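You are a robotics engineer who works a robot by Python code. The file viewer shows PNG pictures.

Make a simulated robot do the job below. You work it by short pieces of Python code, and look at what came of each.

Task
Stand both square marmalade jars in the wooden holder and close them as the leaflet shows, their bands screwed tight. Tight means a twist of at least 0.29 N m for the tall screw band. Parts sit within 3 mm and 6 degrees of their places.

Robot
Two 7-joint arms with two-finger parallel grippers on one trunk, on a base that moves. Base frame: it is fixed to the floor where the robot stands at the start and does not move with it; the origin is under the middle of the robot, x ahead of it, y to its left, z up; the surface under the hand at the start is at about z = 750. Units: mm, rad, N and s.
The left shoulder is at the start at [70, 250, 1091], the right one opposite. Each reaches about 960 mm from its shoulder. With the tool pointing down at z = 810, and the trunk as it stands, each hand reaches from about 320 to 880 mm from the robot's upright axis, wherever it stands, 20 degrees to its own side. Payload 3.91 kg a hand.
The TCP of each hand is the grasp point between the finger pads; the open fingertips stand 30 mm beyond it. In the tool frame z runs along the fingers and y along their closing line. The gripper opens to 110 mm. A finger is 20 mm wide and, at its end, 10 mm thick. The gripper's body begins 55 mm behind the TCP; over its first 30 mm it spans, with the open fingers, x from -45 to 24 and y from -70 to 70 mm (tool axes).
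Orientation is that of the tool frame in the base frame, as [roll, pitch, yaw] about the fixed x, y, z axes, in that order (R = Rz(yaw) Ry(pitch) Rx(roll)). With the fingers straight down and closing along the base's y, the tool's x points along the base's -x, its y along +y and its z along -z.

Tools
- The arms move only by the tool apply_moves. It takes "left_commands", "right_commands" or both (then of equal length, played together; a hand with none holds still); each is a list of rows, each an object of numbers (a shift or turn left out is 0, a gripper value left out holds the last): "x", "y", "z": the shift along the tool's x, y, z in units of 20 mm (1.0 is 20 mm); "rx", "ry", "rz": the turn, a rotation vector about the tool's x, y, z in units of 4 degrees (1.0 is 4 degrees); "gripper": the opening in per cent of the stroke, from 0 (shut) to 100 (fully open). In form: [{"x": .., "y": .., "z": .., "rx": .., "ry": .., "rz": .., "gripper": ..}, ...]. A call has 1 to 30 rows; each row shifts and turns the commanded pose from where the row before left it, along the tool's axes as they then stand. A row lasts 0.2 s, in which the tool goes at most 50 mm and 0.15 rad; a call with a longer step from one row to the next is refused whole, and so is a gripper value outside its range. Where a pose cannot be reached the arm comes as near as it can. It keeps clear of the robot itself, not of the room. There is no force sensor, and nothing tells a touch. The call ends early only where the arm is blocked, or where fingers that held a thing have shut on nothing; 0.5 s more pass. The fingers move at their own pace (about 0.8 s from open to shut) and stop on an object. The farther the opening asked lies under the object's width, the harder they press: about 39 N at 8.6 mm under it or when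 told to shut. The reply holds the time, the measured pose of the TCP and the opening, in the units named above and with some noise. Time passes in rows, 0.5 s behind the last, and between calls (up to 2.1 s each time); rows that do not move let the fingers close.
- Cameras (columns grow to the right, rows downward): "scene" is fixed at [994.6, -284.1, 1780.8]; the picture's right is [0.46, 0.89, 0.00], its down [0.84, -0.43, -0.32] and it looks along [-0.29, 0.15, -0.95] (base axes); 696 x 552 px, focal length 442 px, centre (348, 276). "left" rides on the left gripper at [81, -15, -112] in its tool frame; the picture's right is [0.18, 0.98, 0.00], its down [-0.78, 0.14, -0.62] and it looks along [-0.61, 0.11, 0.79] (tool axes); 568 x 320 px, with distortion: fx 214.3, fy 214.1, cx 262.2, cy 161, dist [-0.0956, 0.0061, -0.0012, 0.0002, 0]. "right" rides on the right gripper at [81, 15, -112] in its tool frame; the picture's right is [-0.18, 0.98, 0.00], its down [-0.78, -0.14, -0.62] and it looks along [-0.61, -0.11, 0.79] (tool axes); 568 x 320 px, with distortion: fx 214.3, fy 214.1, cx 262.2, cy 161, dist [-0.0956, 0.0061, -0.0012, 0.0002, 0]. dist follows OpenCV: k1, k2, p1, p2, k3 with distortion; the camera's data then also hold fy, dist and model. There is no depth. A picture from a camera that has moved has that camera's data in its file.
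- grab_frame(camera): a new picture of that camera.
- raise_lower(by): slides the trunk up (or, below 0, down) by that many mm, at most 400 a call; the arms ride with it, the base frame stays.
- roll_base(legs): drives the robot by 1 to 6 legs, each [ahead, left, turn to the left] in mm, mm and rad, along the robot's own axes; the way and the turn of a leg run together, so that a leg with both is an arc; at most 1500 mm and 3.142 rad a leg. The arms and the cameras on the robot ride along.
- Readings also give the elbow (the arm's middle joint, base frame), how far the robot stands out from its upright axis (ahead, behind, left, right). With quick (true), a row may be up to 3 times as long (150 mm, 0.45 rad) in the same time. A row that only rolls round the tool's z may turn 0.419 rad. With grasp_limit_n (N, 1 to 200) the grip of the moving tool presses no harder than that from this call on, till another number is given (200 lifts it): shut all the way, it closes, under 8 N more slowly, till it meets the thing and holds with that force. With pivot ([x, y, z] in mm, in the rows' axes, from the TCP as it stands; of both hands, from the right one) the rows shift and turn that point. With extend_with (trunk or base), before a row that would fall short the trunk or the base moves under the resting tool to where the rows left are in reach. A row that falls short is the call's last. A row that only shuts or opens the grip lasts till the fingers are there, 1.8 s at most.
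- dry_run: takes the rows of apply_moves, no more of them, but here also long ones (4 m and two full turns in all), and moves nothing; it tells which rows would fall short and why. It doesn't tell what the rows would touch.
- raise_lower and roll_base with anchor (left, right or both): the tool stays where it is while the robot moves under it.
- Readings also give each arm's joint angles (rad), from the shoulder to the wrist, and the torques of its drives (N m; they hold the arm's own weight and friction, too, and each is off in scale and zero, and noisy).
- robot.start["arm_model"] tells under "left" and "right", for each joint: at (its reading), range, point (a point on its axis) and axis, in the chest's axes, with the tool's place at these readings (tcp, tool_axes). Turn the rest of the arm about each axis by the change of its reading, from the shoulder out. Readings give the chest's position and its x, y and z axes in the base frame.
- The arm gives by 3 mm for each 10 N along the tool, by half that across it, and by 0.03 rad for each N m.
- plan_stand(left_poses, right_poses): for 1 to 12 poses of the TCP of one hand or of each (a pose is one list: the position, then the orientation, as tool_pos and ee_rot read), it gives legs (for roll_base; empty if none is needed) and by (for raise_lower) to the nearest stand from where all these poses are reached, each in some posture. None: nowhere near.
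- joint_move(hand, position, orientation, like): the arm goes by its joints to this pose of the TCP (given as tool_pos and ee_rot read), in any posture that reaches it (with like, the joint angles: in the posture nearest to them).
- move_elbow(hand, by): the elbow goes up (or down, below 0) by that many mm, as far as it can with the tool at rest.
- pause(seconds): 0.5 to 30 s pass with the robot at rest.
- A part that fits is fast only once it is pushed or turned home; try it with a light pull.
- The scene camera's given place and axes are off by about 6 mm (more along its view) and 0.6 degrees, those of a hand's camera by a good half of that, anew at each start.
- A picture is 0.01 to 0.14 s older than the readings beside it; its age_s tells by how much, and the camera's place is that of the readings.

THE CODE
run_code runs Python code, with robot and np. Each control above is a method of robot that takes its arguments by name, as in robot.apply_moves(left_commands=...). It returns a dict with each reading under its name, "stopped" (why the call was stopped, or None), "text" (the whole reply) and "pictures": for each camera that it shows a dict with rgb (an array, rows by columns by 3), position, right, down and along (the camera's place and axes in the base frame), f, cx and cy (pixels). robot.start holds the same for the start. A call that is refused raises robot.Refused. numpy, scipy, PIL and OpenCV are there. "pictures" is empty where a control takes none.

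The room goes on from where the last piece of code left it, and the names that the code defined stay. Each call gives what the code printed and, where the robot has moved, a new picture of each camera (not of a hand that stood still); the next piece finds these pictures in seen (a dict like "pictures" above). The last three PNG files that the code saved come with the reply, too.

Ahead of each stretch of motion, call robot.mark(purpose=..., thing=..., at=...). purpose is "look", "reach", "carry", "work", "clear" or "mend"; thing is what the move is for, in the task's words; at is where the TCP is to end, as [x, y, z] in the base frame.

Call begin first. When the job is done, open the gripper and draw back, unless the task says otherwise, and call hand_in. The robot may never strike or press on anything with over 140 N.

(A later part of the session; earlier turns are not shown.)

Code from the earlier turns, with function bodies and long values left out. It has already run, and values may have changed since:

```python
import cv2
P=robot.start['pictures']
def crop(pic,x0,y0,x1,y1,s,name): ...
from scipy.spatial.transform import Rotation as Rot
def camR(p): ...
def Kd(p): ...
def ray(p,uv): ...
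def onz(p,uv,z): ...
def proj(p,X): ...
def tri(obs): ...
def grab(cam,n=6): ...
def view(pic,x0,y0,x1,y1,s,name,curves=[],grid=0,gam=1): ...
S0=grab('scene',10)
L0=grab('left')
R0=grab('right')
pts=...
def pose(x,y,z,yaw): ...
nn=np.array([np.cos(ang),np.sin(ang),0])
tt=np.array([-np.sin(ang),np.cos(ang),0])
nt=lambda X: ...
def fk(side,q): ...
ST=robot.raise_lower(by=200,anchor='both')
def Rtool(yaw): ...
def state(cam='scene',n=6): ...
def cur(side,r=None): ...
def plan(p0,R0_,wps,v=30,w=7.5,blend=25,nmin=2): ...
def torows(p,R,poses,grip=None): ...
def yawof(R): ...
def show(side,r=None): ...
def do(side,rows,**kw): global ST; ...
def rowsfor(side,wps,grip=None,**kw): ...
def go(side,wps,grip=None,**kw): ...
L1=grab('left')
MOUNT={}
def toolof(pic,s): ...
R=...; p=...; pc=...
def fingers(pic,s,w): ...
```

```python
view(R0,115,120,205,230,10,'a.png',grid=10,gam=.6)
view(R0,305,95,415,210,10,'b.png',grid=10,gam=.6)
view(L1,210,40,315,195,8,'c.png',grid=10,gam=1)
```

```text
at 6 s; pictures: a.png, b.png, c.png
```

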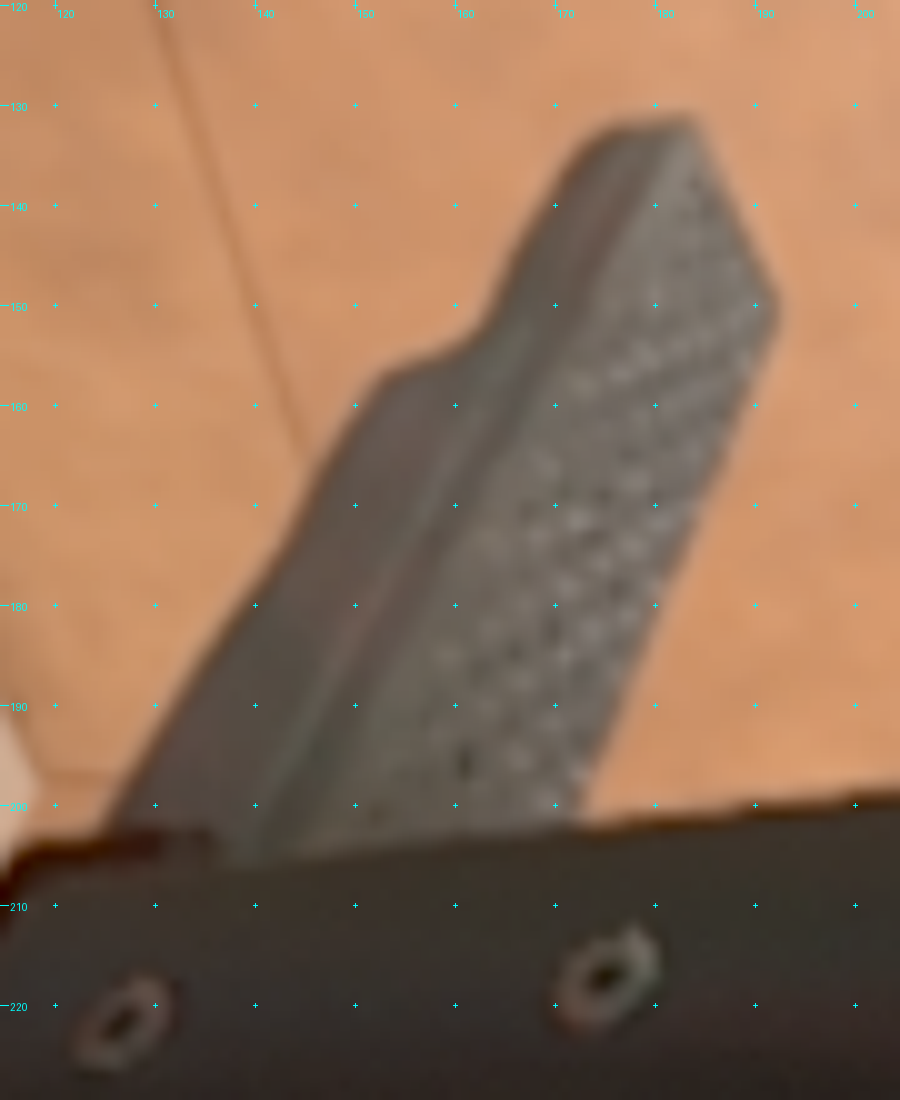

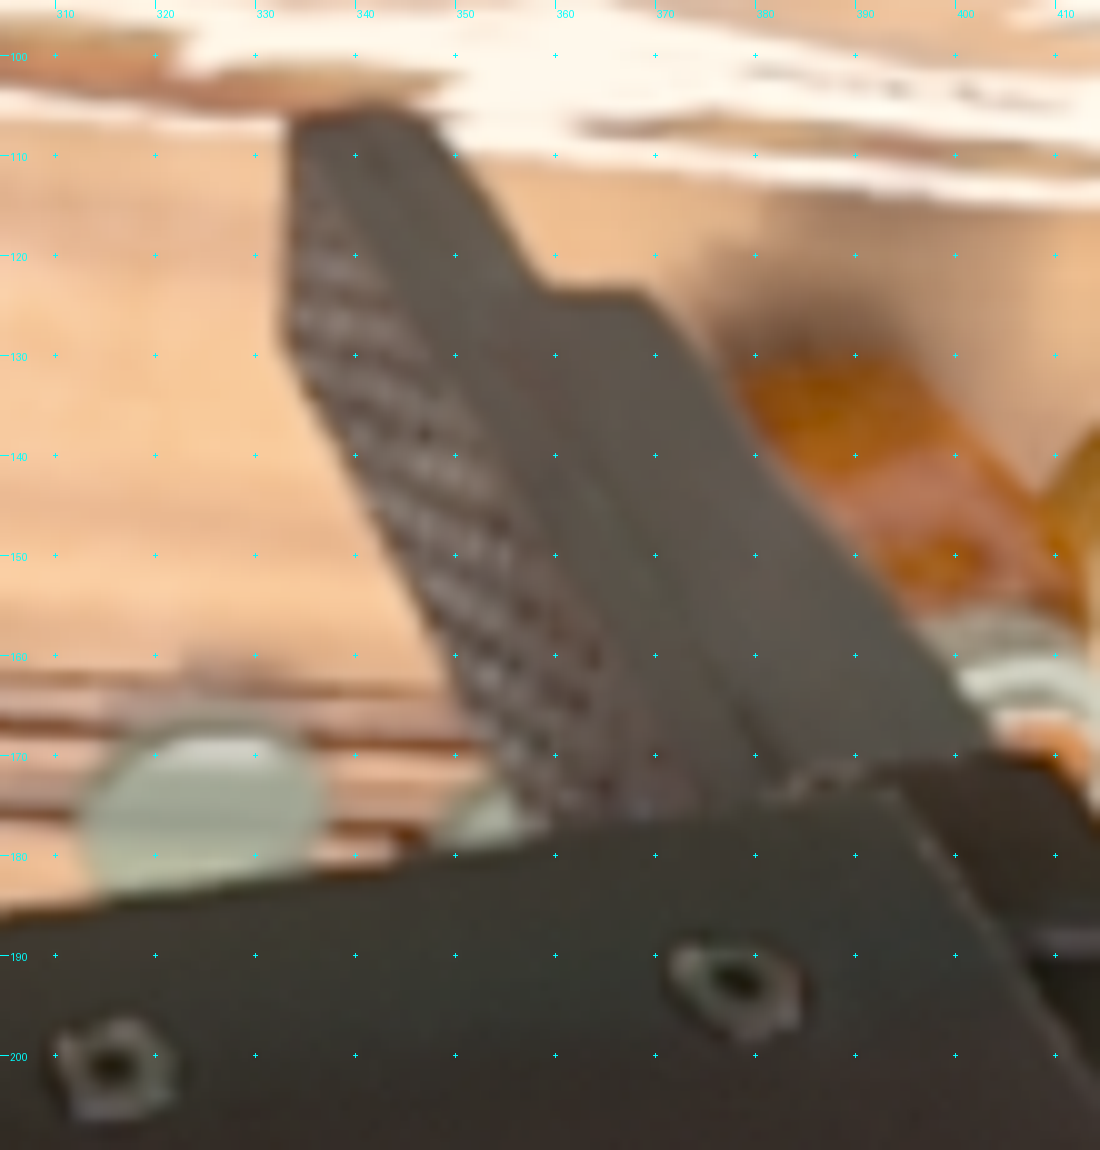

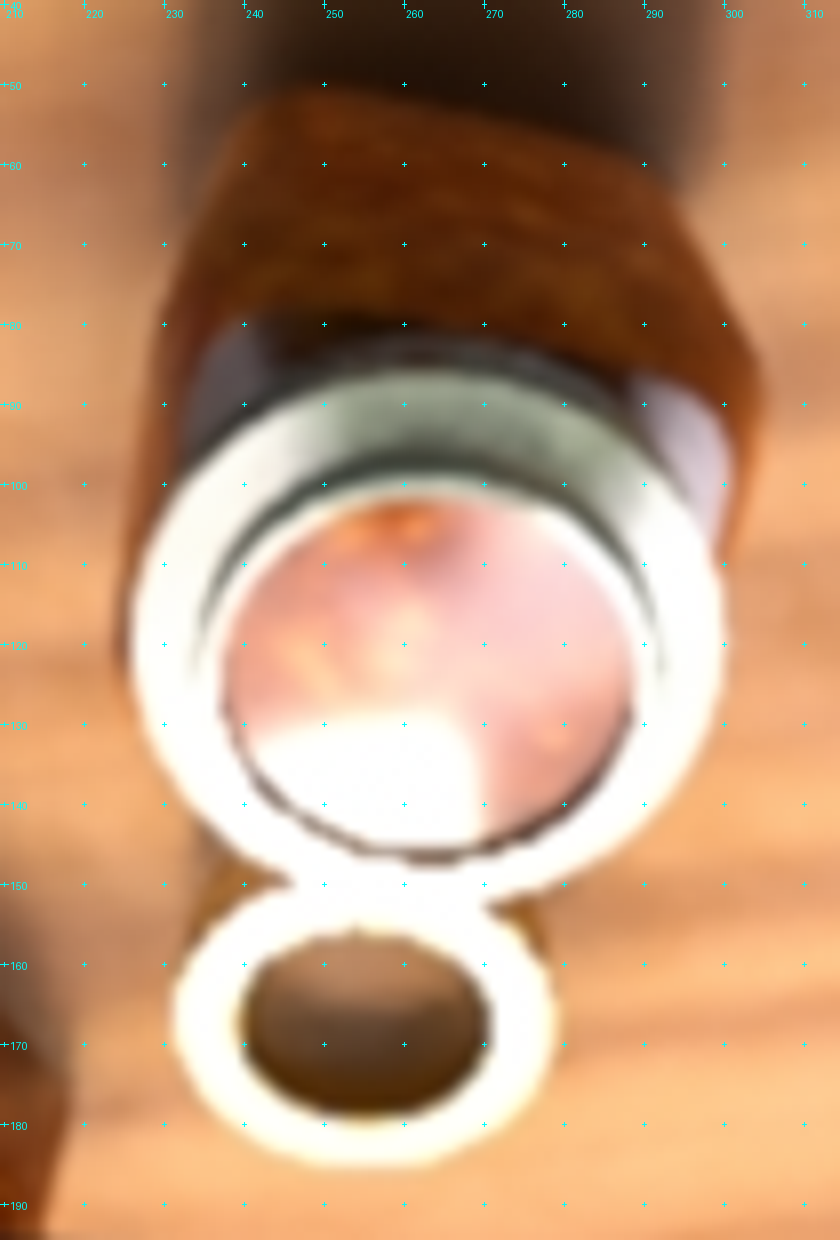

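```python
V={};PR={};OBS={}
def par(k,v,s):
    V[k]=np.array(v,float).reshape(-1).copy();PR[k]=(V[k].copy(),np.ones(V[k].size)*np.array(s,float))
for c in('left','right'): par('c_'+c,np.zeros(6),[3,3,4,.4,.4,.4])
par('c_scene',np.zeros(6),[6,6,12,.6,.6,.6])
def reg(p,cam,name):
    p['cam']=cam;p['name']=name
    U,_,Wt=np.linalg.svd(camR(p));p['R']=U@Wt
    if cam!='scene': p['tool']=toolof(p,cam)
    return p
reg(S0,'scene','S0');reg(L0,'left','L0');reg(L1,'left','L1');reg(R0,'right','R0')
def cpose(p,V):
    c=V['c_'+p['cam']]
    return p['position']+c[:3]@p['R'], cv2.Rodrigues(np.radians(c[3:]))[0]@p['R']
def C(p):
    o,R=cpose(p,V);q=dict(p);q['position']=o;q['right'],q['down'],q['along']=R;return q
def und(p,uv):
    K,d=Kd(p)
    return cv2.undistortPointsIter(np.array(uv,float).reshape(-1,1,2),K,d,None,None,(3,100,1e-9)).reshape(-1,2)
def PT(key,p,f,uv,s=.6):
    n=und(p,uv)
    if isinstance(f,str): f=(lambda k:lambda V:V[k])(f)
    def r(V):
        o,R=cpose(p,V);c=(np.reshape(f(V),(-1,3))-o)@R.T
        return ((c[:,:2]/c[:,2:]-n)*p['f']/s).ravel()
    OBS[(p['name'],key)]=r
def CIRC(key,p,f,uv,s=.6,bias=.4):
    n=und(p,uv);h=np.c_[n,np.ones(len(n))];s=s*max(1,np.sqrt(len(n)/10))
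    def r(V):
        o,R=cpose(p,V);a=f(V);c,rad=a[0],a[1];ax=a[2] if len(a)>2 else np.array([0,0,1.])
        d=h@R;X=o+d*(((c-o)@ax)/(d@ax))[:,None];e=X-c;e/=np.linalg.norm(e,axis=1)[:,None]
        A=(c+rad*e-o)@R.T;l=np.cross(A,np.cross(ax,e)@R.T);l/=np.linalg.norm(l[:,:2],axis=1)[:,None]
        e=(l*h).sum(1)*p['f'];b=e.sum()/s**2/(len(e)/s**2+1/bias**2)
        return np.r_[(e-b)/s,b/bias]
    OBS[(p['name'],key)]=r
def LINE(key,p,f,uv,s=.6):
    n=und(p,uv);h=np.c_[n,np.ones(len(n))];s=s*max(1,np.sqrt(len(n)/3))
    def r(V):
        o,R=cpose(p,V);A,B=f(V);l=np.cross(R@(A-o),R@(B-o));l/=np.linalg.norm(l[:2])
        return h@l*p['f']/s
    OBS[(p['name'],key)]=r
class Tr(dict):
    def __getitem__(s,k): s.used.add(k);return dict.__getitem__(s,k)
SD={}
def solve(it=12,verbose=1.3):
    ks=list(V);off=dict(zip(ks,np.r_[0,np.cumsum([V[k].size for k in ks])]));N=sum(V[k].size for k in ks)
    for _ in range(it):
        H=np.zeros((N,N));g=np.zeros(N)
        for k in ks:
            i=np.arange(off[k],off[k]+V[k].size);H[i,i]+=1/PR[k][1]**2;g[i]+=(V[k]-PR[k][0])/PR[k][1]**2
        for key,f in OBS.items():
            T=Tr(V);T.used=set();r=f(T);J=[];idx=[]
            for k in T.used:
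                for j in range(V[k].size):
                    V[k][j]+=1e-4;J.append((f(V)-r)/1e-4);V[k][j]-=1e-4;idx.append(off[k]+j)
            J=np.array(J);w=1/np.maximum(1,abs(r)/1.5)
            H[np.ix_(idx,idx)]+=(J*w)@J.T;g[idx]+=(J*w)@r
        d=-np.linalg.solve(H,g)
        for k in ks: V[k]+=d[off[k]:off[k]+V[k].size]
        if abs(d).max()<.01: break
    sd=np.sqrt(np.diag(np.linalg.inv(H)))
    for k in ks: SD[k]=sd[off[k]:off[k]+V[k].size]
    bad={k:round(float(np.sqrt(np.mean(f(V)**2))),1) for k,f in OBS.items()}
    print('bad',{k:v for k,v in bad.items() if v>verbose})
def pv(*ks):
    for k in ks: print(k,V[k],'+-',SD[k])
def TW(p,x): return p['tool'][0]+p['tool'][1].apply(x)
par('fa',9,1);par('fw',0,.5);par('fz',30,.5);par('scr',[20,-50,28,50],20)
def tips(p,w): return lambda V:TW(p,[[sx*V['fa'][0],sy*(w/2+V['fw'][0]),V['fz'][0]] for sy in(-1,1) for sx in(1,-1)])
PT('tips',L0,tips(L0,110),[(188.3,116),(188.7,137.5),(332.8,138.3),(324.3,156.7)],.6)
PT('tips',R0,tips(R0,110),[(183.8,130.8),(192.7,150.3),(333.3,106.2),(332.3,129)],.5)
for i in range(4): par('sc%d'%i,[20,[-50,-28,28,50][i],-50],15)
scr=lambda p:lambda V:TW(p,[[V['scr'][0],y,V['scr'][1]] for y in(-V['scr'][3],-V['scr'][2],V['scr'][2],V['scr'][3])])
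PT('scr',L0,scr(L0),[(147.5,202.7),(204.3,210.3),(334.8,224.1),(380.3,227.7)],.4)
PT('scr',R0,scr(R0),[(126.7,221.7),(175,217.3),(315.7,201.2),(378,192.8)],.4)
par('zt',750,3)
def tp(k,obs,dz=1.5,s=.7):
    if k not in V: par(k,onz(obs[0][0],obs[0][1],750)[:2],100)
    for p,uv in obs: PT(k,p,lambda V:np.r_[V[k],V['zt']+dz],uv,s)
tp('g1',[(S0,(536.2,230.7)),(L1,(402.3,146.7)),(R0,(488.3,155.6)),(L0,(320,184.5))])
tp('g2',[(S0,(587.3,219.6)),(L1,(479.3,134.5)),(R0,(519.3,158.3))])
tp('g3',[(S0,(535.7,250.3)),(L1,(386.8,171.2)),(R0,(473.3,169.2)),(L0,(303.5,195.2))])
tp('g4',[(S0,(602.6,235.7)),(L1,(479.8,155.6)),(R0,(514.7,171.2))])
tp('g5',[(S0,(496.7,266)),(L1,(325.7,186.7)),(R0,(440.5,172)),(L0,(260,186.6))])
tp('g6',[(S0,(666,246.2)),(L1,(523,169.3))])
tp('g7',[(S0,(502,279.6)),(L1,(325.5,199.2)),(R0,(433.8,181.3)),(L0,(255.3,195.3))])
tp('g8',[(S0,(624.7,268.3)),(L1,(468.5,190)),(R0,(498.5,192.5))])
tp('g9',[(S0,(687.5,286.5)),(L1,(501.5,204))])
tp('l2',[(S0,(560.7,195.7)),(L1,(476.5,92.7)),(L0,(374,174.7))],2,1.2)
tp('l1',[(S0,(405.7,223)),(L0,(201.5,98)),(L1,(194,129))],2,1.2)
tp('l0',[(S0,(243.2,257)),(R0,(221,100.5))],2,1.2)
from scipy.ndimage import map_coordinates,gaussian_filter1d
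def circ(c,r,a0=0,a1=360,n=73):
    a=np.radians(np.linspace(a0,a1,n));return np.array(c)+r*np.c_[np.cos(a),np.sin(a),0*a]
def edges(p,X,rng=2.5,chan=None,sign=0,thr=4,shift=(0,0)):
    uv=proj(C(p),X)+shift;t=np.gradient(uv,axis=0);nr=np.c_[-t[:,1],t[:,0]];nr/=np.linalg.norm(nr,axis=1)[:,None]
    s=np.arange(-rng-1,rng+1.01,.1);out=[]
    ims=[p['rgb'][...,k] for k in range(3)] if chan is None else [p['rgb']@np.array(chan,float)]
    for u,n_ in zip(uv,nr):
        q=u+s[:,None]*n_
        if q.min()<1 or q[:,0].max()>ims[0].shape[1]-2 or q[:,1].max()>ims[0].shape[0]-2: continue
        G=np.array([gaussian_filter1d(map_coordinates(im,[q[:,1],q[:,0]],order=1),5,order=1,mode='nearest')*10 for im in ims])
        G=G[0]*sign if sign else np.linalg.norm(G,axis=0)
        G=G[10:-10];i=G.argmax()
        if 0<i<len(G)-1 and G[i]>thr: out.append(q[10+i])
    return np.array(out)
par('bandA',[625,-281],30);par('bandB',[713,130],30);par('band',[36,24.5,22],10)
par('ring1',[712,-322],30);par('ring2',[737,-223],30);par('ring',[33,27,10],10)
par('lid1',[761,-126],30);par('lid2',[784,-29],30);par('lid',[33,12],10)
par('jarB',[606,193],30);par('jarA',[692,17],30);par('jar',[32,108,23,112],10)
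cen=lambda k,m,i:lambda V:np.r_[V[k],V['zt']+V[m][i]]
for k,m,i in(('bandA','band',2),('bandB','band',2),('ring1','ring',2),('ring2','ring',2),('lid1','lid',1),('jarB','jar',3)):
    for p,uv in pts[k]: PT(k,p,cen(k,m,i),uv,.5 if p is S0 else .9)
PT('bandB',L1,cen('bandB','band',2),(255,167.7),.7);PT('jarB',L1,cen('jarB','jar',3),(263,126),1.5)
solve();pv('c_left','c_right','c_scene','fa','fw','fz','scr','zt','bandA','bandB','band','ring1','ring2','ring','lid1','lid','jarB','jar')
```

```text
bad {('R0', 'g4'): 1.8, ('L0', 'g7'): 1.5}
c_left [ 0.81 -4.58 -3.62  0.2  -0.04 -0.15] +- [0.27 0.54 1.19 0.16 0.1  0.08]
c_right [ 2.27 -0.75  2.92  0.69 -0.17 -0.13] +- [0.24 0.5  1.15 0.13 0.07 0.07]
c_scene [ 0.01  0.29 -0.72 -0.03 -0.21 -0.18] +- [4.34 4.99 3.55 0.27 0.23 0.13]
fa [9.29] +- [0.17]
fw [0.41] +- [0.38]
fz [29.86] +- [0.49]
scr [ 23.29 -63.12  24.86  45.24] +- [0.66 0.92 0.33 0.58]
zt [747.61] +- [1.58]
bandA [ 624.45 -277.69] +- [1.44 1.43]
bandB [715.89 131.54] +- [1.28 0.91]
band [36.   24.5  22.74] +- [10.   10.    1.31]
ring1 [ 711.59 -318.52] +- [1.64 1.59]
ring2 [ 736.45 -221.23] +- [1.62 1.38]
ring [33.   27.   13.33] +- [10.   10.    1.59]
lid1 [ 761.24 -123.93] +- [1.61 1.24]
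lid [33.   18.19] +- [10.    1.91]
jarB [607.89 195.28] +- [1.02 0.84]
jar [ 32.   108.    23.   113.78] +- [10.  10.  10.   1.4]
at 6 s; pictures: none, as the robot has not moved
```

```python
EP={}
def fitc(key,p,f,a0=0,a1=360,n=40,s=.5,bias=.4,rel=True,**kw):
    c,r=f(V)[:2]; b=np.degrees(np.arctan2(*(p['position']-c)[[1,0]])) if rel else 0
    arcs=a0 if isinstance(a0,list) else [(a0,a1)]
    es=[edges(p,circ(c,r,b+x,b+y,max(4,int(n*(y-x)/360))),**kw) for x,y in arcs]
    e=np.vstack([x for x in es if len(x)]); EP[(p['name'],key)]=e; CIRC(key,p,f,e,s,bias)
cf=lambda k,m,i,j:lambda V:(np.r_[V[k],V['zt']+V[m][j]],V[m][i])
RED=(1,-1.5,.5);GRN=(-1,1,0);BLU=(-.5,0,1)
for it in range(2):
    for p in(S0,R0,L0):
        for k in('ring1','ring2'):
            fitc(k+'o',p,cf(k,'ring',0,2),chan=RED,sign=-1,rng=2);fitc(k+'i',p,cf(k,'ring',1,2),chan=RED,sign=1,rng=2)
    fitc('lid1o',S0,cf('lid1','lid',0,1),chan=GRN);fitc('lid2o',S0,cf('lid2','lid',0,1),chan=GRN);fitc('lid1o',L0,cf('lid1','lid',0,1),chan=GRN)
    for p,k in((R0,'bandA'),(L0,'bandB'),(L1,'bandB')):
        fitc(k+'o',p,cf(k,'band',0,2),bias=1);fitc(k+'i',p,cf(k,'band',1,2),bias=1)
    for k in('bandA','bandB'): fitc(k+'o',S0,cf(k,'band',0,2),90,270,rng=2)
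    for p in(L0,L1): fitc('jarBo',p,cf('jarB','jar',0,1),[(-150,150)],bias=.7,rng=3)
    for k in('jarA','jarB'):
        fitc(k+'o',S0,cf(k,'jar',0,1),90,270,chan=BLU,sign=-1);fitc(k+'i',S0,cf(k,'jar',2,3),-90,90,chan=BLU,sign=1)
    for p in(L0,L1): fitc('jarBi',p,cf('jarB','jar',2,3),chan=(0,1,0),sign=1,bias=.7)
    solve()
pv('c_left','c_right','c_scene','zt','bandA','bandB','band','ring1','ring2','ring','lid1','lid2','lid','jarA','jarB','jar')
def sq(c,z,w,yaw,rc=10):
    o=np.vstack([circ([sx*(w/2-rc),sy*(w/2-rc),0],rc,a,a+90,6) for sx,sy,a in((1,1,0),(-1,1,90),(-1,-1,180),(1,-1,270))]);o=np.vstack([o,o[:1]])
    return Rot.from_euler('z',yaw,degrees=True).apply(o)+[c[0],c[1],z]
def jarm(c,z,yaw,w=72): return [sq(c,z,w,yaw),sq(c,z+85,w,yaw),circ([*c,z+V['jar'][1]],V['jar'][0]),circ([*c,z+V['jar'][3]],V['jar'][2])]
z=V['zt'][0];cs=jarm(V['jarB'],z,-35.5)+jarm(V['jarA'],z,3)
view(C(L1),150,40,320,200,6,'a.png',cs,gam=.7);view(C(S0),370,155,480,285,8,'b.png',cs);view(C(L0),120,60,310,180,7,'c.png',cs,gam=.7)
```

```text
bad {('R0', 'g4'): 1.8, ('L0', 'jarBo'): 1.4}
bad {('R0', 'g4'): 1.9, ('L0', 'g7'): 1.4}
c_left [ 0.87 -4.69 -4.72  0.27  0.03 -0.16] +- [0.23 0.42 0.98 0.09 0.07 0.07]
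c_right [ 2.45 -0.76  1.95  0.73 -0.13 -0.16] +- [0.21 0.41 0.96 0.09 0.06 0.07]
c_scene [-1.15  1.78 -2.11 -0.12 -0.25 -0.27] +- [3.64 4.57 1.89 0.24 0.19 0.1 ]
zt [747.83] +- [1.15]
bandA [ 624.83 -278.59] +- [0.73 0.53]
bandB [716.45 131.06] +- [0.52 0.38]
band [36.91 24.67 24.32] +- [0.64 1.05 0.82]
ring1 [ 712.03 -318.91] +- [0.84 0.6 ]
ring2 [ 736.93 -221.7 ] +- [0.76 0.52]
ring [33.63 25.31 15.9 ] +- [0.37 0.36 0.93]
lid1 [ 761.25 -124.02] +- [0.73 0.61]
lid2 [786.42 -26.24] +- [0.79 0.79]
lid [33.01 19.16] +- [0.58 0.94]
jarA [695.71  18.75] +- [0.79 0.81]
jarB [608.4  195.29] +- [0.37 0.25]
jar [ 33.42 108.92  22.36 116.13] +- [0.45 0.87 0.45 0.83]
at 6 s; pictures: a.png, b.png, c.png
```

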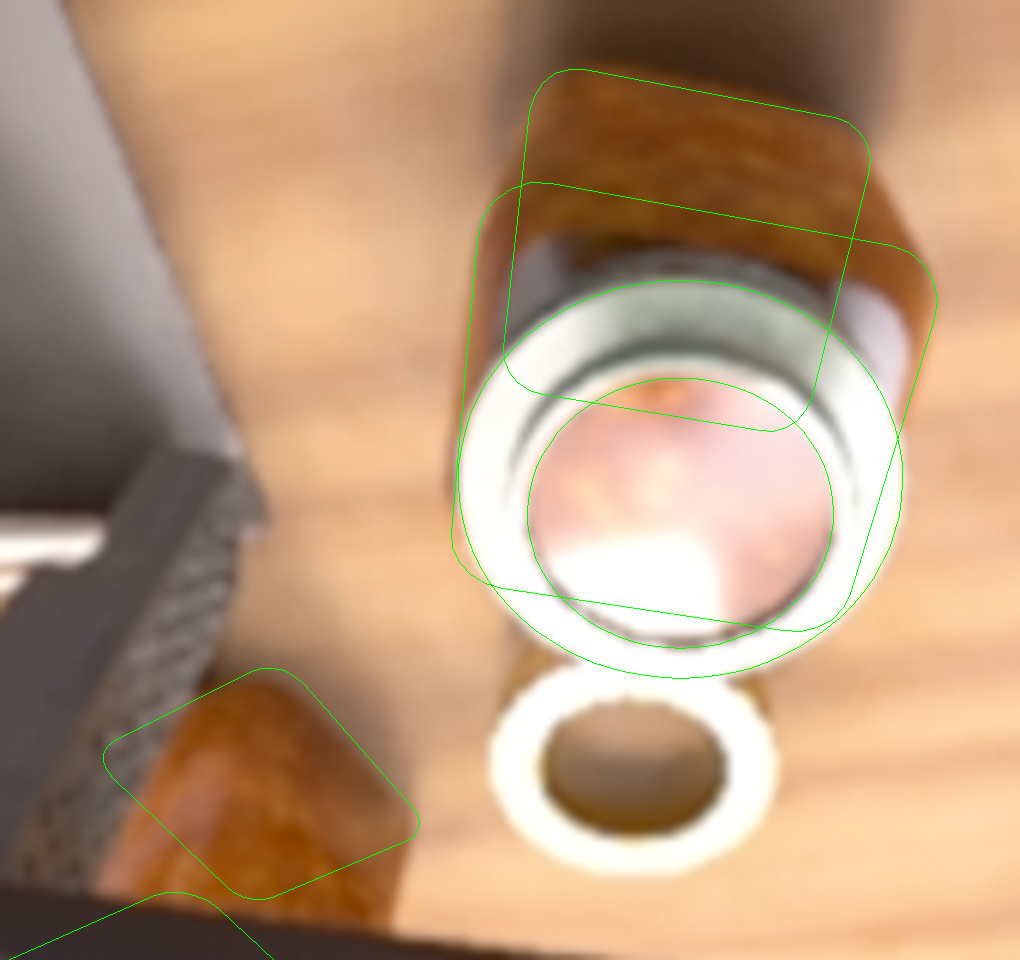

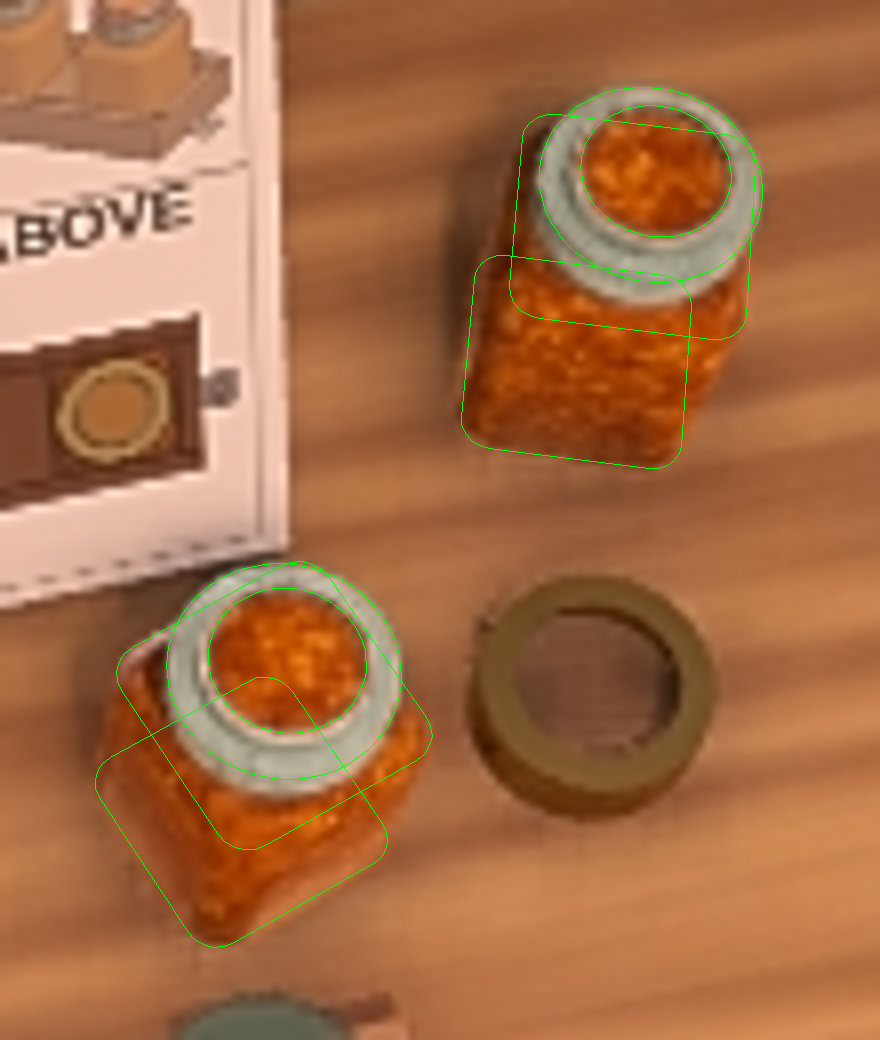

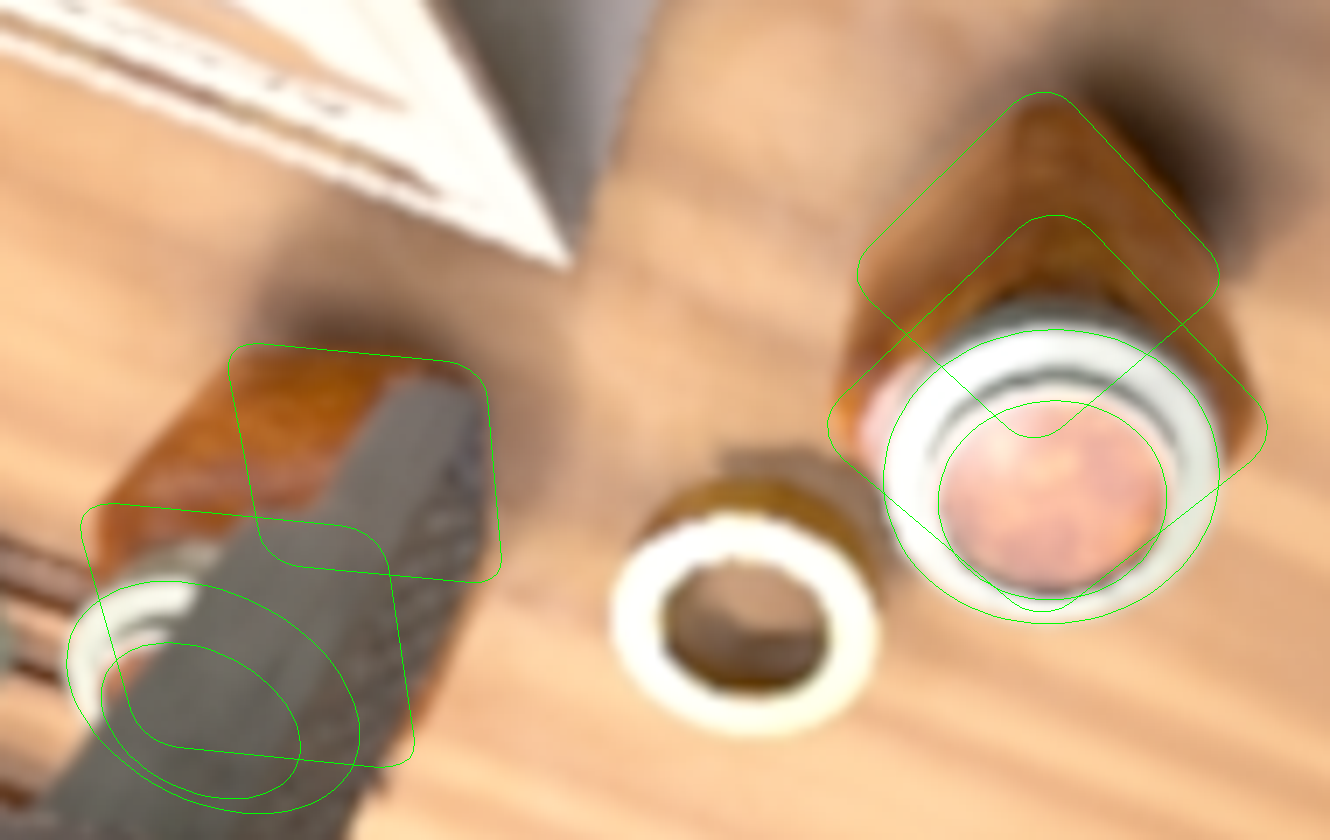

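```python
def cur(side,r=None):
    if r is not None: return np.array(r[side+'_tool_pos'],float),Rot.from_euler('xyz',r[side+'_ee_rot'])
    return toolof(robot.grab_frame(camera=side)['pictures'][side],side)
LOG=[]
def show(side,r=None):
    r=r or ST;p,R=cur(side);LOG.append((side,r,p,R))
    print(side,'t',r['time_s'],'stop',r['stopped'],'pos',p,'read',r[side+'_tool_pos'],'yaw %.1f'%yawof(R),'tilt',np.degrees(R.apply([0,0,1])[:2]),'w',r[side+'_gripper_width'],'elbow nt',nt(r[side+'_elbow']).round(0),'\n   q',r[side+'_joint angles'],'tau',r[side+'_joint torques'],'chest z',r['chest position'][2])
PICS={}
def snap(cam,name,n=4):
    PICS[name]=reg(grab(cam,n),cam,name);return PICS[name]
def grip(side,w,**kw): return do(side,[{'gripper':float(np.clip(w/1.1,0,100))}],**kw)
robot.mark(purpose='reach',thing='marmalade jar',at=[608.4,195.3,825])
go('left',[([608.4,195.3,890],-35.5),([608.4,195.3,825],-35.5)],grip=96,v=25)
L2=snap('left','L2');view(C(L2),130,40,400,230,4.5,'a.png',jarm(V['jarB'],z,-35.5),gam=.7)
```

```text
left t 7.5 stop None pos [608.93 196.15 824.49] read [607.3, 192.8, 823.4] yaw -35.4 tilt [ 0.07 -0.15] w 96.0 elbow nt [ 233.  529. 1098.] 
   q [0.962, 0.588, -1.36, 1.452, 1.086, -1.37, 0.237] tau [21.81, 2.47, 8.83, 4.34, -0.11, 0.02, -0.04] chest z 1291.0
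at 7 s; pictures: scene, left, a.png
```

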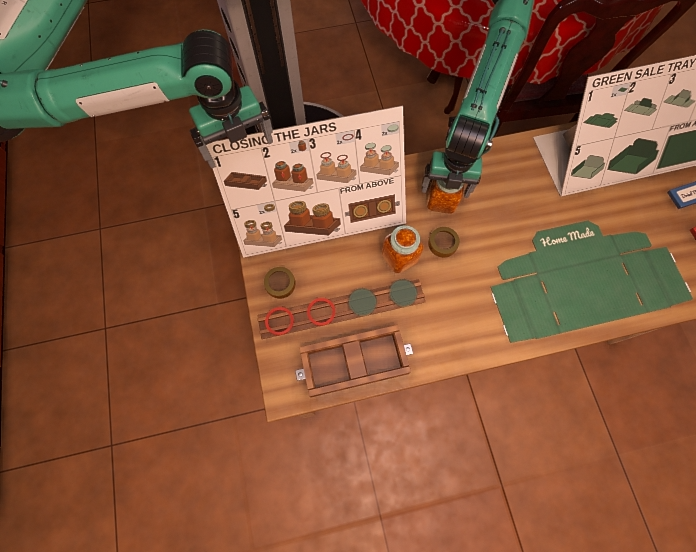

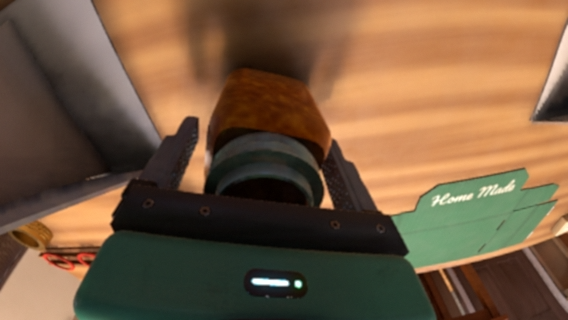

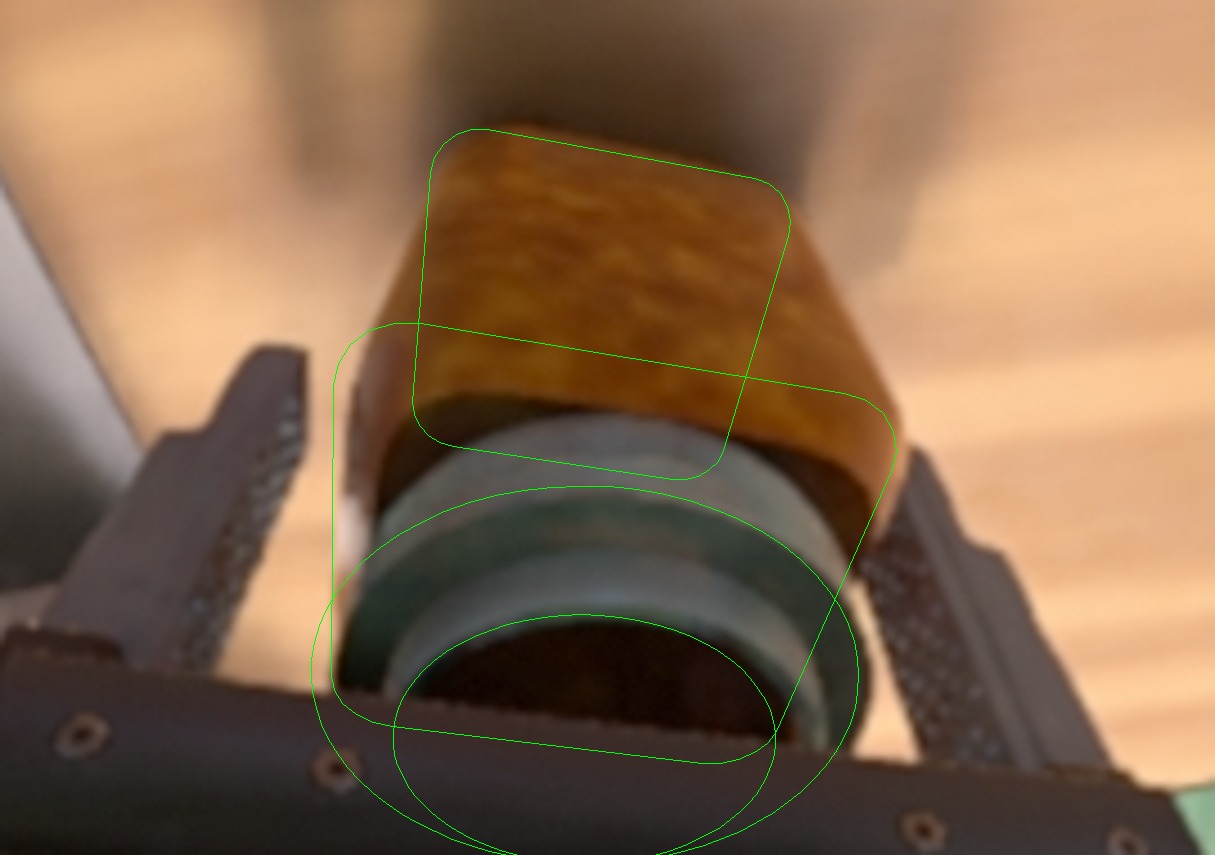

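```python
print(seen['left']['position'],L2['position'])
grip('left',0)
L3=snap('left','L3');view(C(L3),130,40,400,230,4.5,'a.png',jarm(V['jarB'],z,-35.5)+fingers(L3,'left',72),gam=.7)
```

```text
[534.1 231.2 936.3] [534.1 231.2 936.3]
left t 8.5 stop None pos [609.09 196.61 824.48] read [607.5, 193.3, 823.4] yaw -35.4 tilt [-0.   -0.13] w 76.3 elbow nt [ 233.  529. 1098.] 
   q [0.962, 0.59, -1.358, 1.45, 1.087, -1.372, 0.236] tau [21.58, 2.48, 8.68, 4.19, -0.15, -0.08, -0.04] chest z 1291.0
at 9 s; pictures: scene, left, a.png
```

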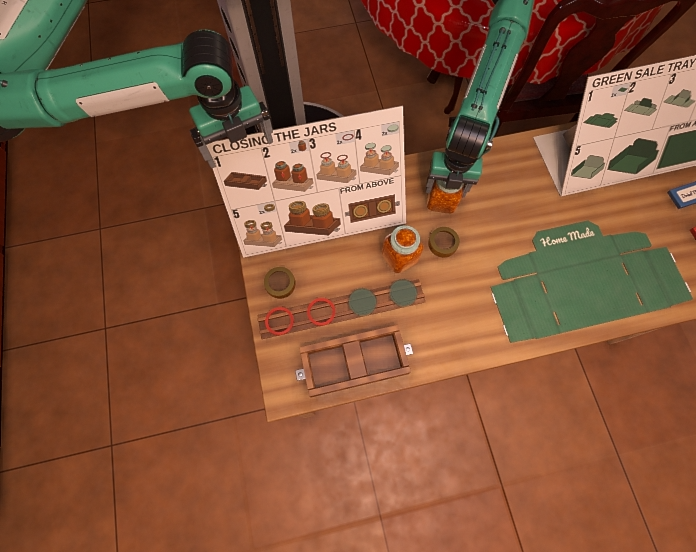

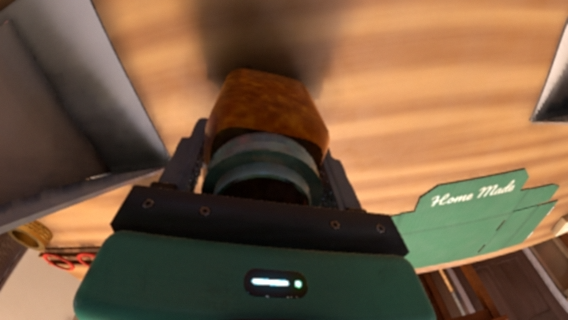

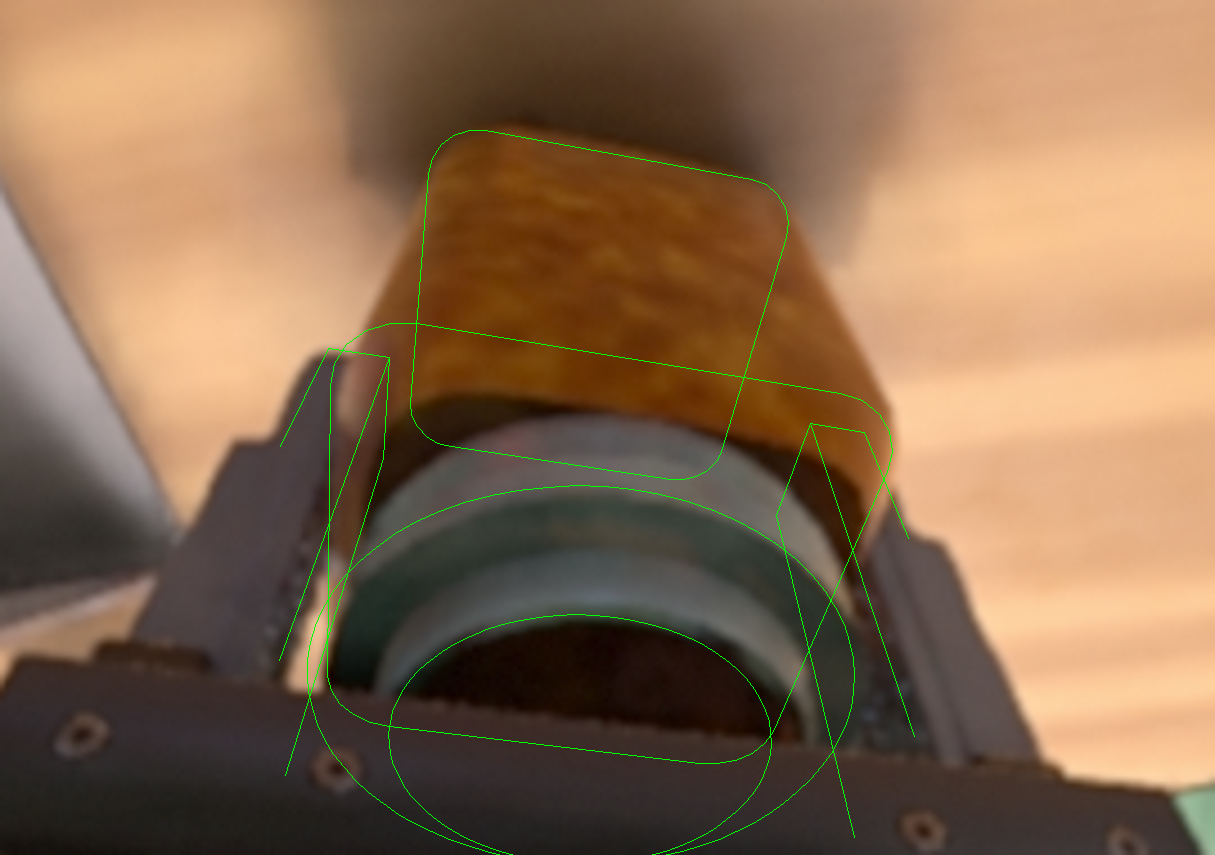

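```python
def fkw(side,r):
    p,R,_,_=fk(side,r[side+'_joint angles']);A=np.array(r['chest axes']).T
    return r['chest position']+A@p,A@R
print(fkw('left',robot.start)[0],robot.start['left_tool_pos'],L0['tool'][0])
print(fkw('right',robot.start)[0],robot.start['right_tool_pos'],R0['tool'][0])
for s,r,p,R in LOG: print(fkw(s,r)[0],r[s+'_tool_pos'],p,r[s+'_ee_rot'],R.as_euler('xyz').round(4).tolist(),'| right',fkw('right',r)[0],r['right_tool_pos'],r['chest position'],r['robot x, y, heading'],r['chest axes'])
print(cur('right')[0])
rr=dict(LOG[0][1]);rr['left_joint angles']=[1.07, 0.651, -1.325, 1.607, 1.176, -1.513, 0.298];print(fkw('left',rr)[0],[604.,195.2,917.6],L1['tool'][0])
cs=[np.r_[V[k],z+1.5] for k in('g1','g2','g3','g4','g5','g6','g7','g8','g9','l1','l2')]+[circ([*V['ring1'],z+15.9],33.6),circ([*V['ring2'],z+15.9],33.6),circ([*V['bandA'],z+24],37)]
view(C(L2),380,100,568,270,6,'a.png',cs);view(C(L2),0,140,190,290,6,'b.png',cs,gam=.7)
```

```text
[ 546.88  172.38 1009.91] [551.9, 172.5, 1007.3] [ 551.01  173.58 1006.05]
[ 437.84 -235.25 1068.06] [442.3, -235.9, 1066.1] [ 441.32 -235.61 1064.34]
[606.42 193.56 827.57] [607.3, 192.8, 823.4] [608.93 196.15 824.49] [-3.139, 0.002, 2.522] [-3.1401, 0.0026, 2.523] | right [ 440.04 -234.82 1068.54] [442.6, -235.7, 1066.3] [5.7, -0.2, 1291.0] [2.2, -2.3, -0.003] [[1.0, 0.0, -0.0037], [0.0, 1.0, 0.0004], [0.0037, -0.0004, 1.0]]
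[607.05 195.7  827.84] [607.5, 193.3, 823.4] [609.09 196.61 824.48] [-3.139, 0.0, 2.522] [-3.1397, 0.0013, 2.5232] | right [ 440.04 -234.82 1068.54] [442.5, -235.7, 1066.3] [5.7, -0.2, 1291.0] [2.2, -2.3, -0.003] [[1.0, 0.0, -0.0037], [0.0, 1.0, 0.0004], [0.0037, -0.0004, 1.0]]
[ 441.69 -234.49 1066.25]
[602.59 194.91 919.42] [604.0, 195.2, 917.6] [604.85 195.72 917.18]
at 9 s; pictures: a.png, b.png
```

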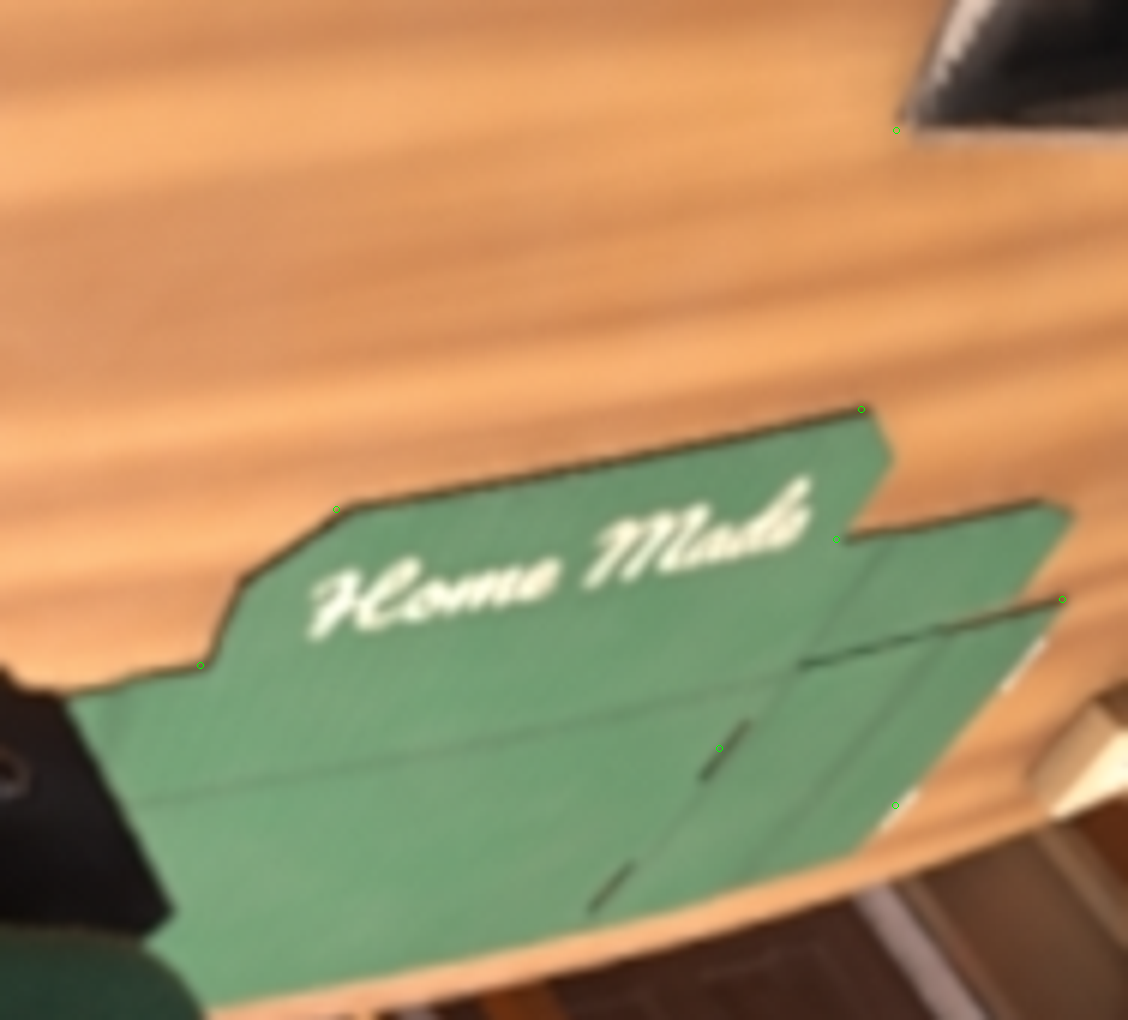

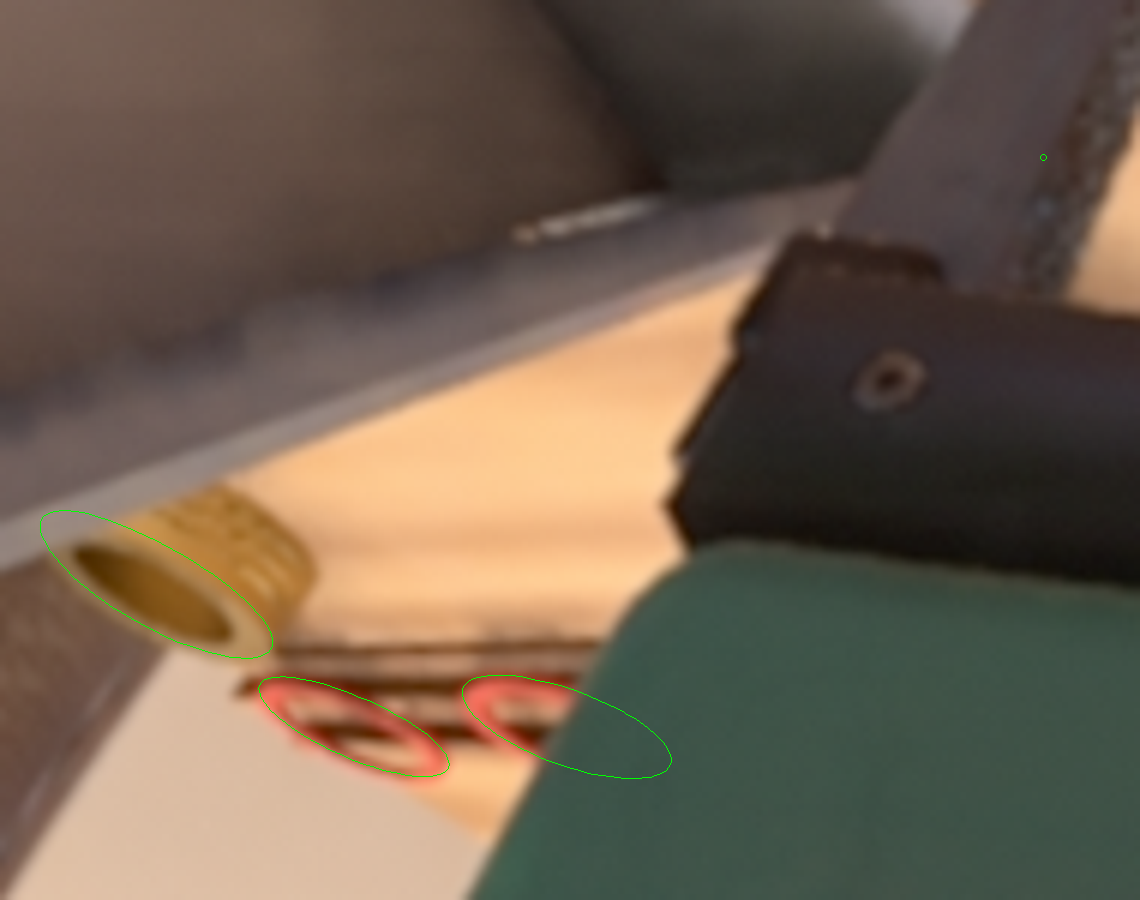

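```python
print('l2',nt(np.r_[V['l2'],750]),'l1',nt(np.r_[V['l1'],750]),'l0',nt(np.r_[V['l0'],750]))
for zz in(950,980,1010,1040,1070): print(nt(onz(C(S0),(589,76),zz)),nt(onz(C(S0),(402.5,106),zz)),nt(onz(C(S0),(205,142),zz)))
# chair back
for uv in[(560,0),(585,0),(695,0),(525,70)]:
    print(uv,[nt(onz(C(S0),uv,zz)).round() for zz in(450,700,900,1000,1100)])
S1=snap('scene','S1');view(S1,340,0,696,220,3.5,'a.png',grid=20,gam=.55)
```

```text
l2 [603.14 647.78 750.  ] l1 [587.6  226.33 750.  ] l0 [ 585.74 -194.65  750.  ]
[403.91 701.19 950.  ] [387.27 249.72 950.  ] [ 381.71 -203.    950.  ]
[426.7  674.72 980.  ] [410.66 239.52 980.  ] [ 405.29 -196.87  980.  ]
[ 449.48  648.25 1010.  ] [ 434.04  229.33 1010.  ] [ 428.88 -190.75 1010.  ]
[ 472.26  621.78 1040.  ] [ 457.42  219.14 1040.  ] [ 452.46 -184.62 1040.  ]
[ 495.05  595.31 1070.  ] [ 480.81  208.94 1070.  ] [ 476.04 -178.5  1070.  ]
(560, 0) [array([-362., 1182.,  450.]), array([-100.,  954.,  700.]), array([110., 772., 900.]), array([ 215.,  680., 1000.]), array([ 320.,  589., 1100.])]
(585, 0) [array([-339., 1281.,  450.]), array([ -81., 1034.,  700.]), array([125., 837., 900.]), array([ 228.,  738., 1000.]), array([ 332.,  640., 1100.])]
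(695, 0) [array([-238., 1717.,  450.]), array([   1., 1388.,  700.]), array([ 192., 1126.,  900.]), array([ 288.,  994., 1000.]), array([ 383.,  863., 1100.])]
(525, 70) [array([-57., 917., 450.]), array([148., 739., 700.]), array([312., 596., 900.]), array([ 394.,  525., 1000.]), array([ 476.,  453., 1100.])]
at 9 s; pictures: a.png
```

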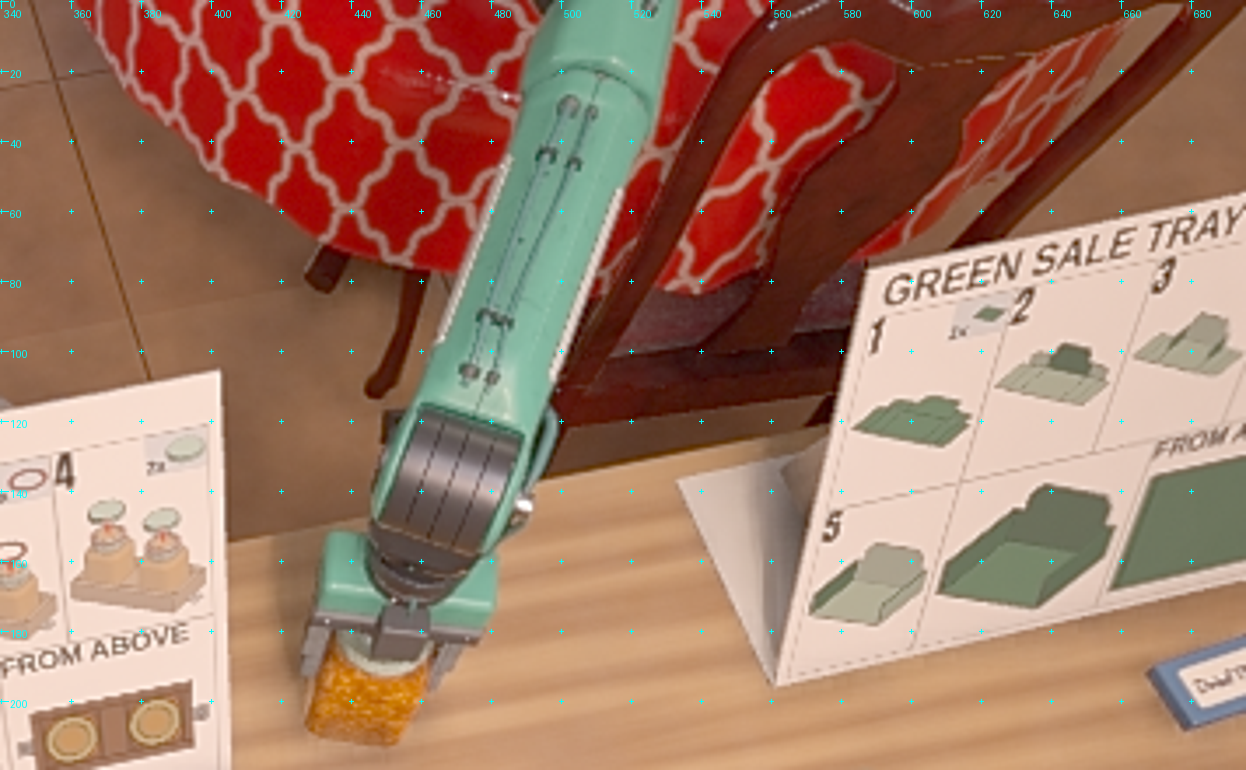

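```python
robot.mark(purpose='carry',thing='marmalade jar',at=[889,-148,825])
go('left',[([608.6,196,870],-35.5),([625,200,935],-35.5)],v=25)
print(ST['stands out'],nt(ST['right_elbow']))
assert ST['stopped'] is None and ST['left_gripper_width']>70 and ST['left_elbow'][2]>1125
tgt=250*nn+160*tt; th=np.radians(-18)
d=Rot.from_euler('z',-th/2).apply(tgt)*(th/2)/np.sin(th/2); print(d)
ST=robot.roll_base(legs=[[float(d[0]),float(d[1]),float(th)]]);print(ST['text']);show('left');show('right')
L4=snap('left','L4');R1=snap('right','R1');S2=snap('scene','S2')
L4['read']=np.array(ST['left_tool_pos']);R1['read']=np.array(ST['right_tool_pos'])
```

```text
left t 10.3 stop None pos [624.2  198.47 934.84] read [624.2, 197.8, 934.1] yaw -35.6 tilt [-0.09  0.07] w 76.3 elbow nt [ 242.  549. 1145.] 
   q [1.1, 0.634, -1.302, 1.564, 1.194, -1.545, 0.26] tau [26.22, 2.8, 12.73, 5.49, -0.06, 0.06, -0.04] chest z 1290.3
[679.0, 290.0, 553.0, 648.0] [ 425.67 -482.93 1212.7 ]
[264.56 137.25   0.  ]
time_s: 12.9
left_tool_pos: [934.2, 87.2, 933.4]
left_ee_rot: [-3.138, -0.003, 2.205]
left_gripper_width: 76.3
left_joint angles: [1.1, 0.632, -1.302, 1.562, 1.194, -1.545, 0.26]
left_joint torques: [26.62, 2.35, 12.25, 4.9, 0.01, -0.11, 0.07]
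left_elbow: [778.7, 425.6, 1145.1]
right_tool_pos: [630.6, -267.0, 1066.0]
right_ee_rot: [-3.141, -0.003, 2.828]
right_gripper_width: 109.8
right_joint angles: [1.189, 0.984, -1.232, 2.25, -1.726, 1.712, -1.923]
right_joint torques: [16.32, 3.93, 7.94, 1.7, 0.13, 0.03, 0.02]
right_elbow: [382.9, -542.4, 1209.2]
trunk travel left (down, up): [-726.0, 214.0]
robot x, y, heading: [282.9, 92.0, -0.316]
stands out: [680.0, 290.0, 552.0, 648.0]
chest position: [287.1, 90.5, 1291.0]
chest axes: [[0.9511, -0.3089, -0.0051], [0.3089, 0.9511, -0.0001], [0.0049, -0.0015, 1.0]]
left t 12.9 stop None pos [936.5   88.94 933.16] read [934.2, 87.2, 933.4] yaw -53.7 tilt [-0.04  0.  ] w 76.3 elbow nt [ 651.  604. 1145.] 
   q [1.1, 0.632, -1.302, 1.562, 1.194, -1.545, 0.26] tau [26.62, 2.35, 12.25, 4.9, 0.01, -0.11, 0.07] chest z 1291.0
right t 12.9 stop None pos [ 628.3  -268.41 1064.61] read [630.6, -267.0, 1066.0] yaw -18.0 tilt [-0.1  -0.05] w 109.8 elbow nt [ 504. -432. 1209.] 
   q [1.189, 0.984, -1.232, 2.25, -1.726, 1.712, -1.923] tau [16.32, 3.93, 7.94, 1.7, 0.13, 0.03, 0.02] chest z 1291.0
at 13 s; pictures: scene, right, left
```

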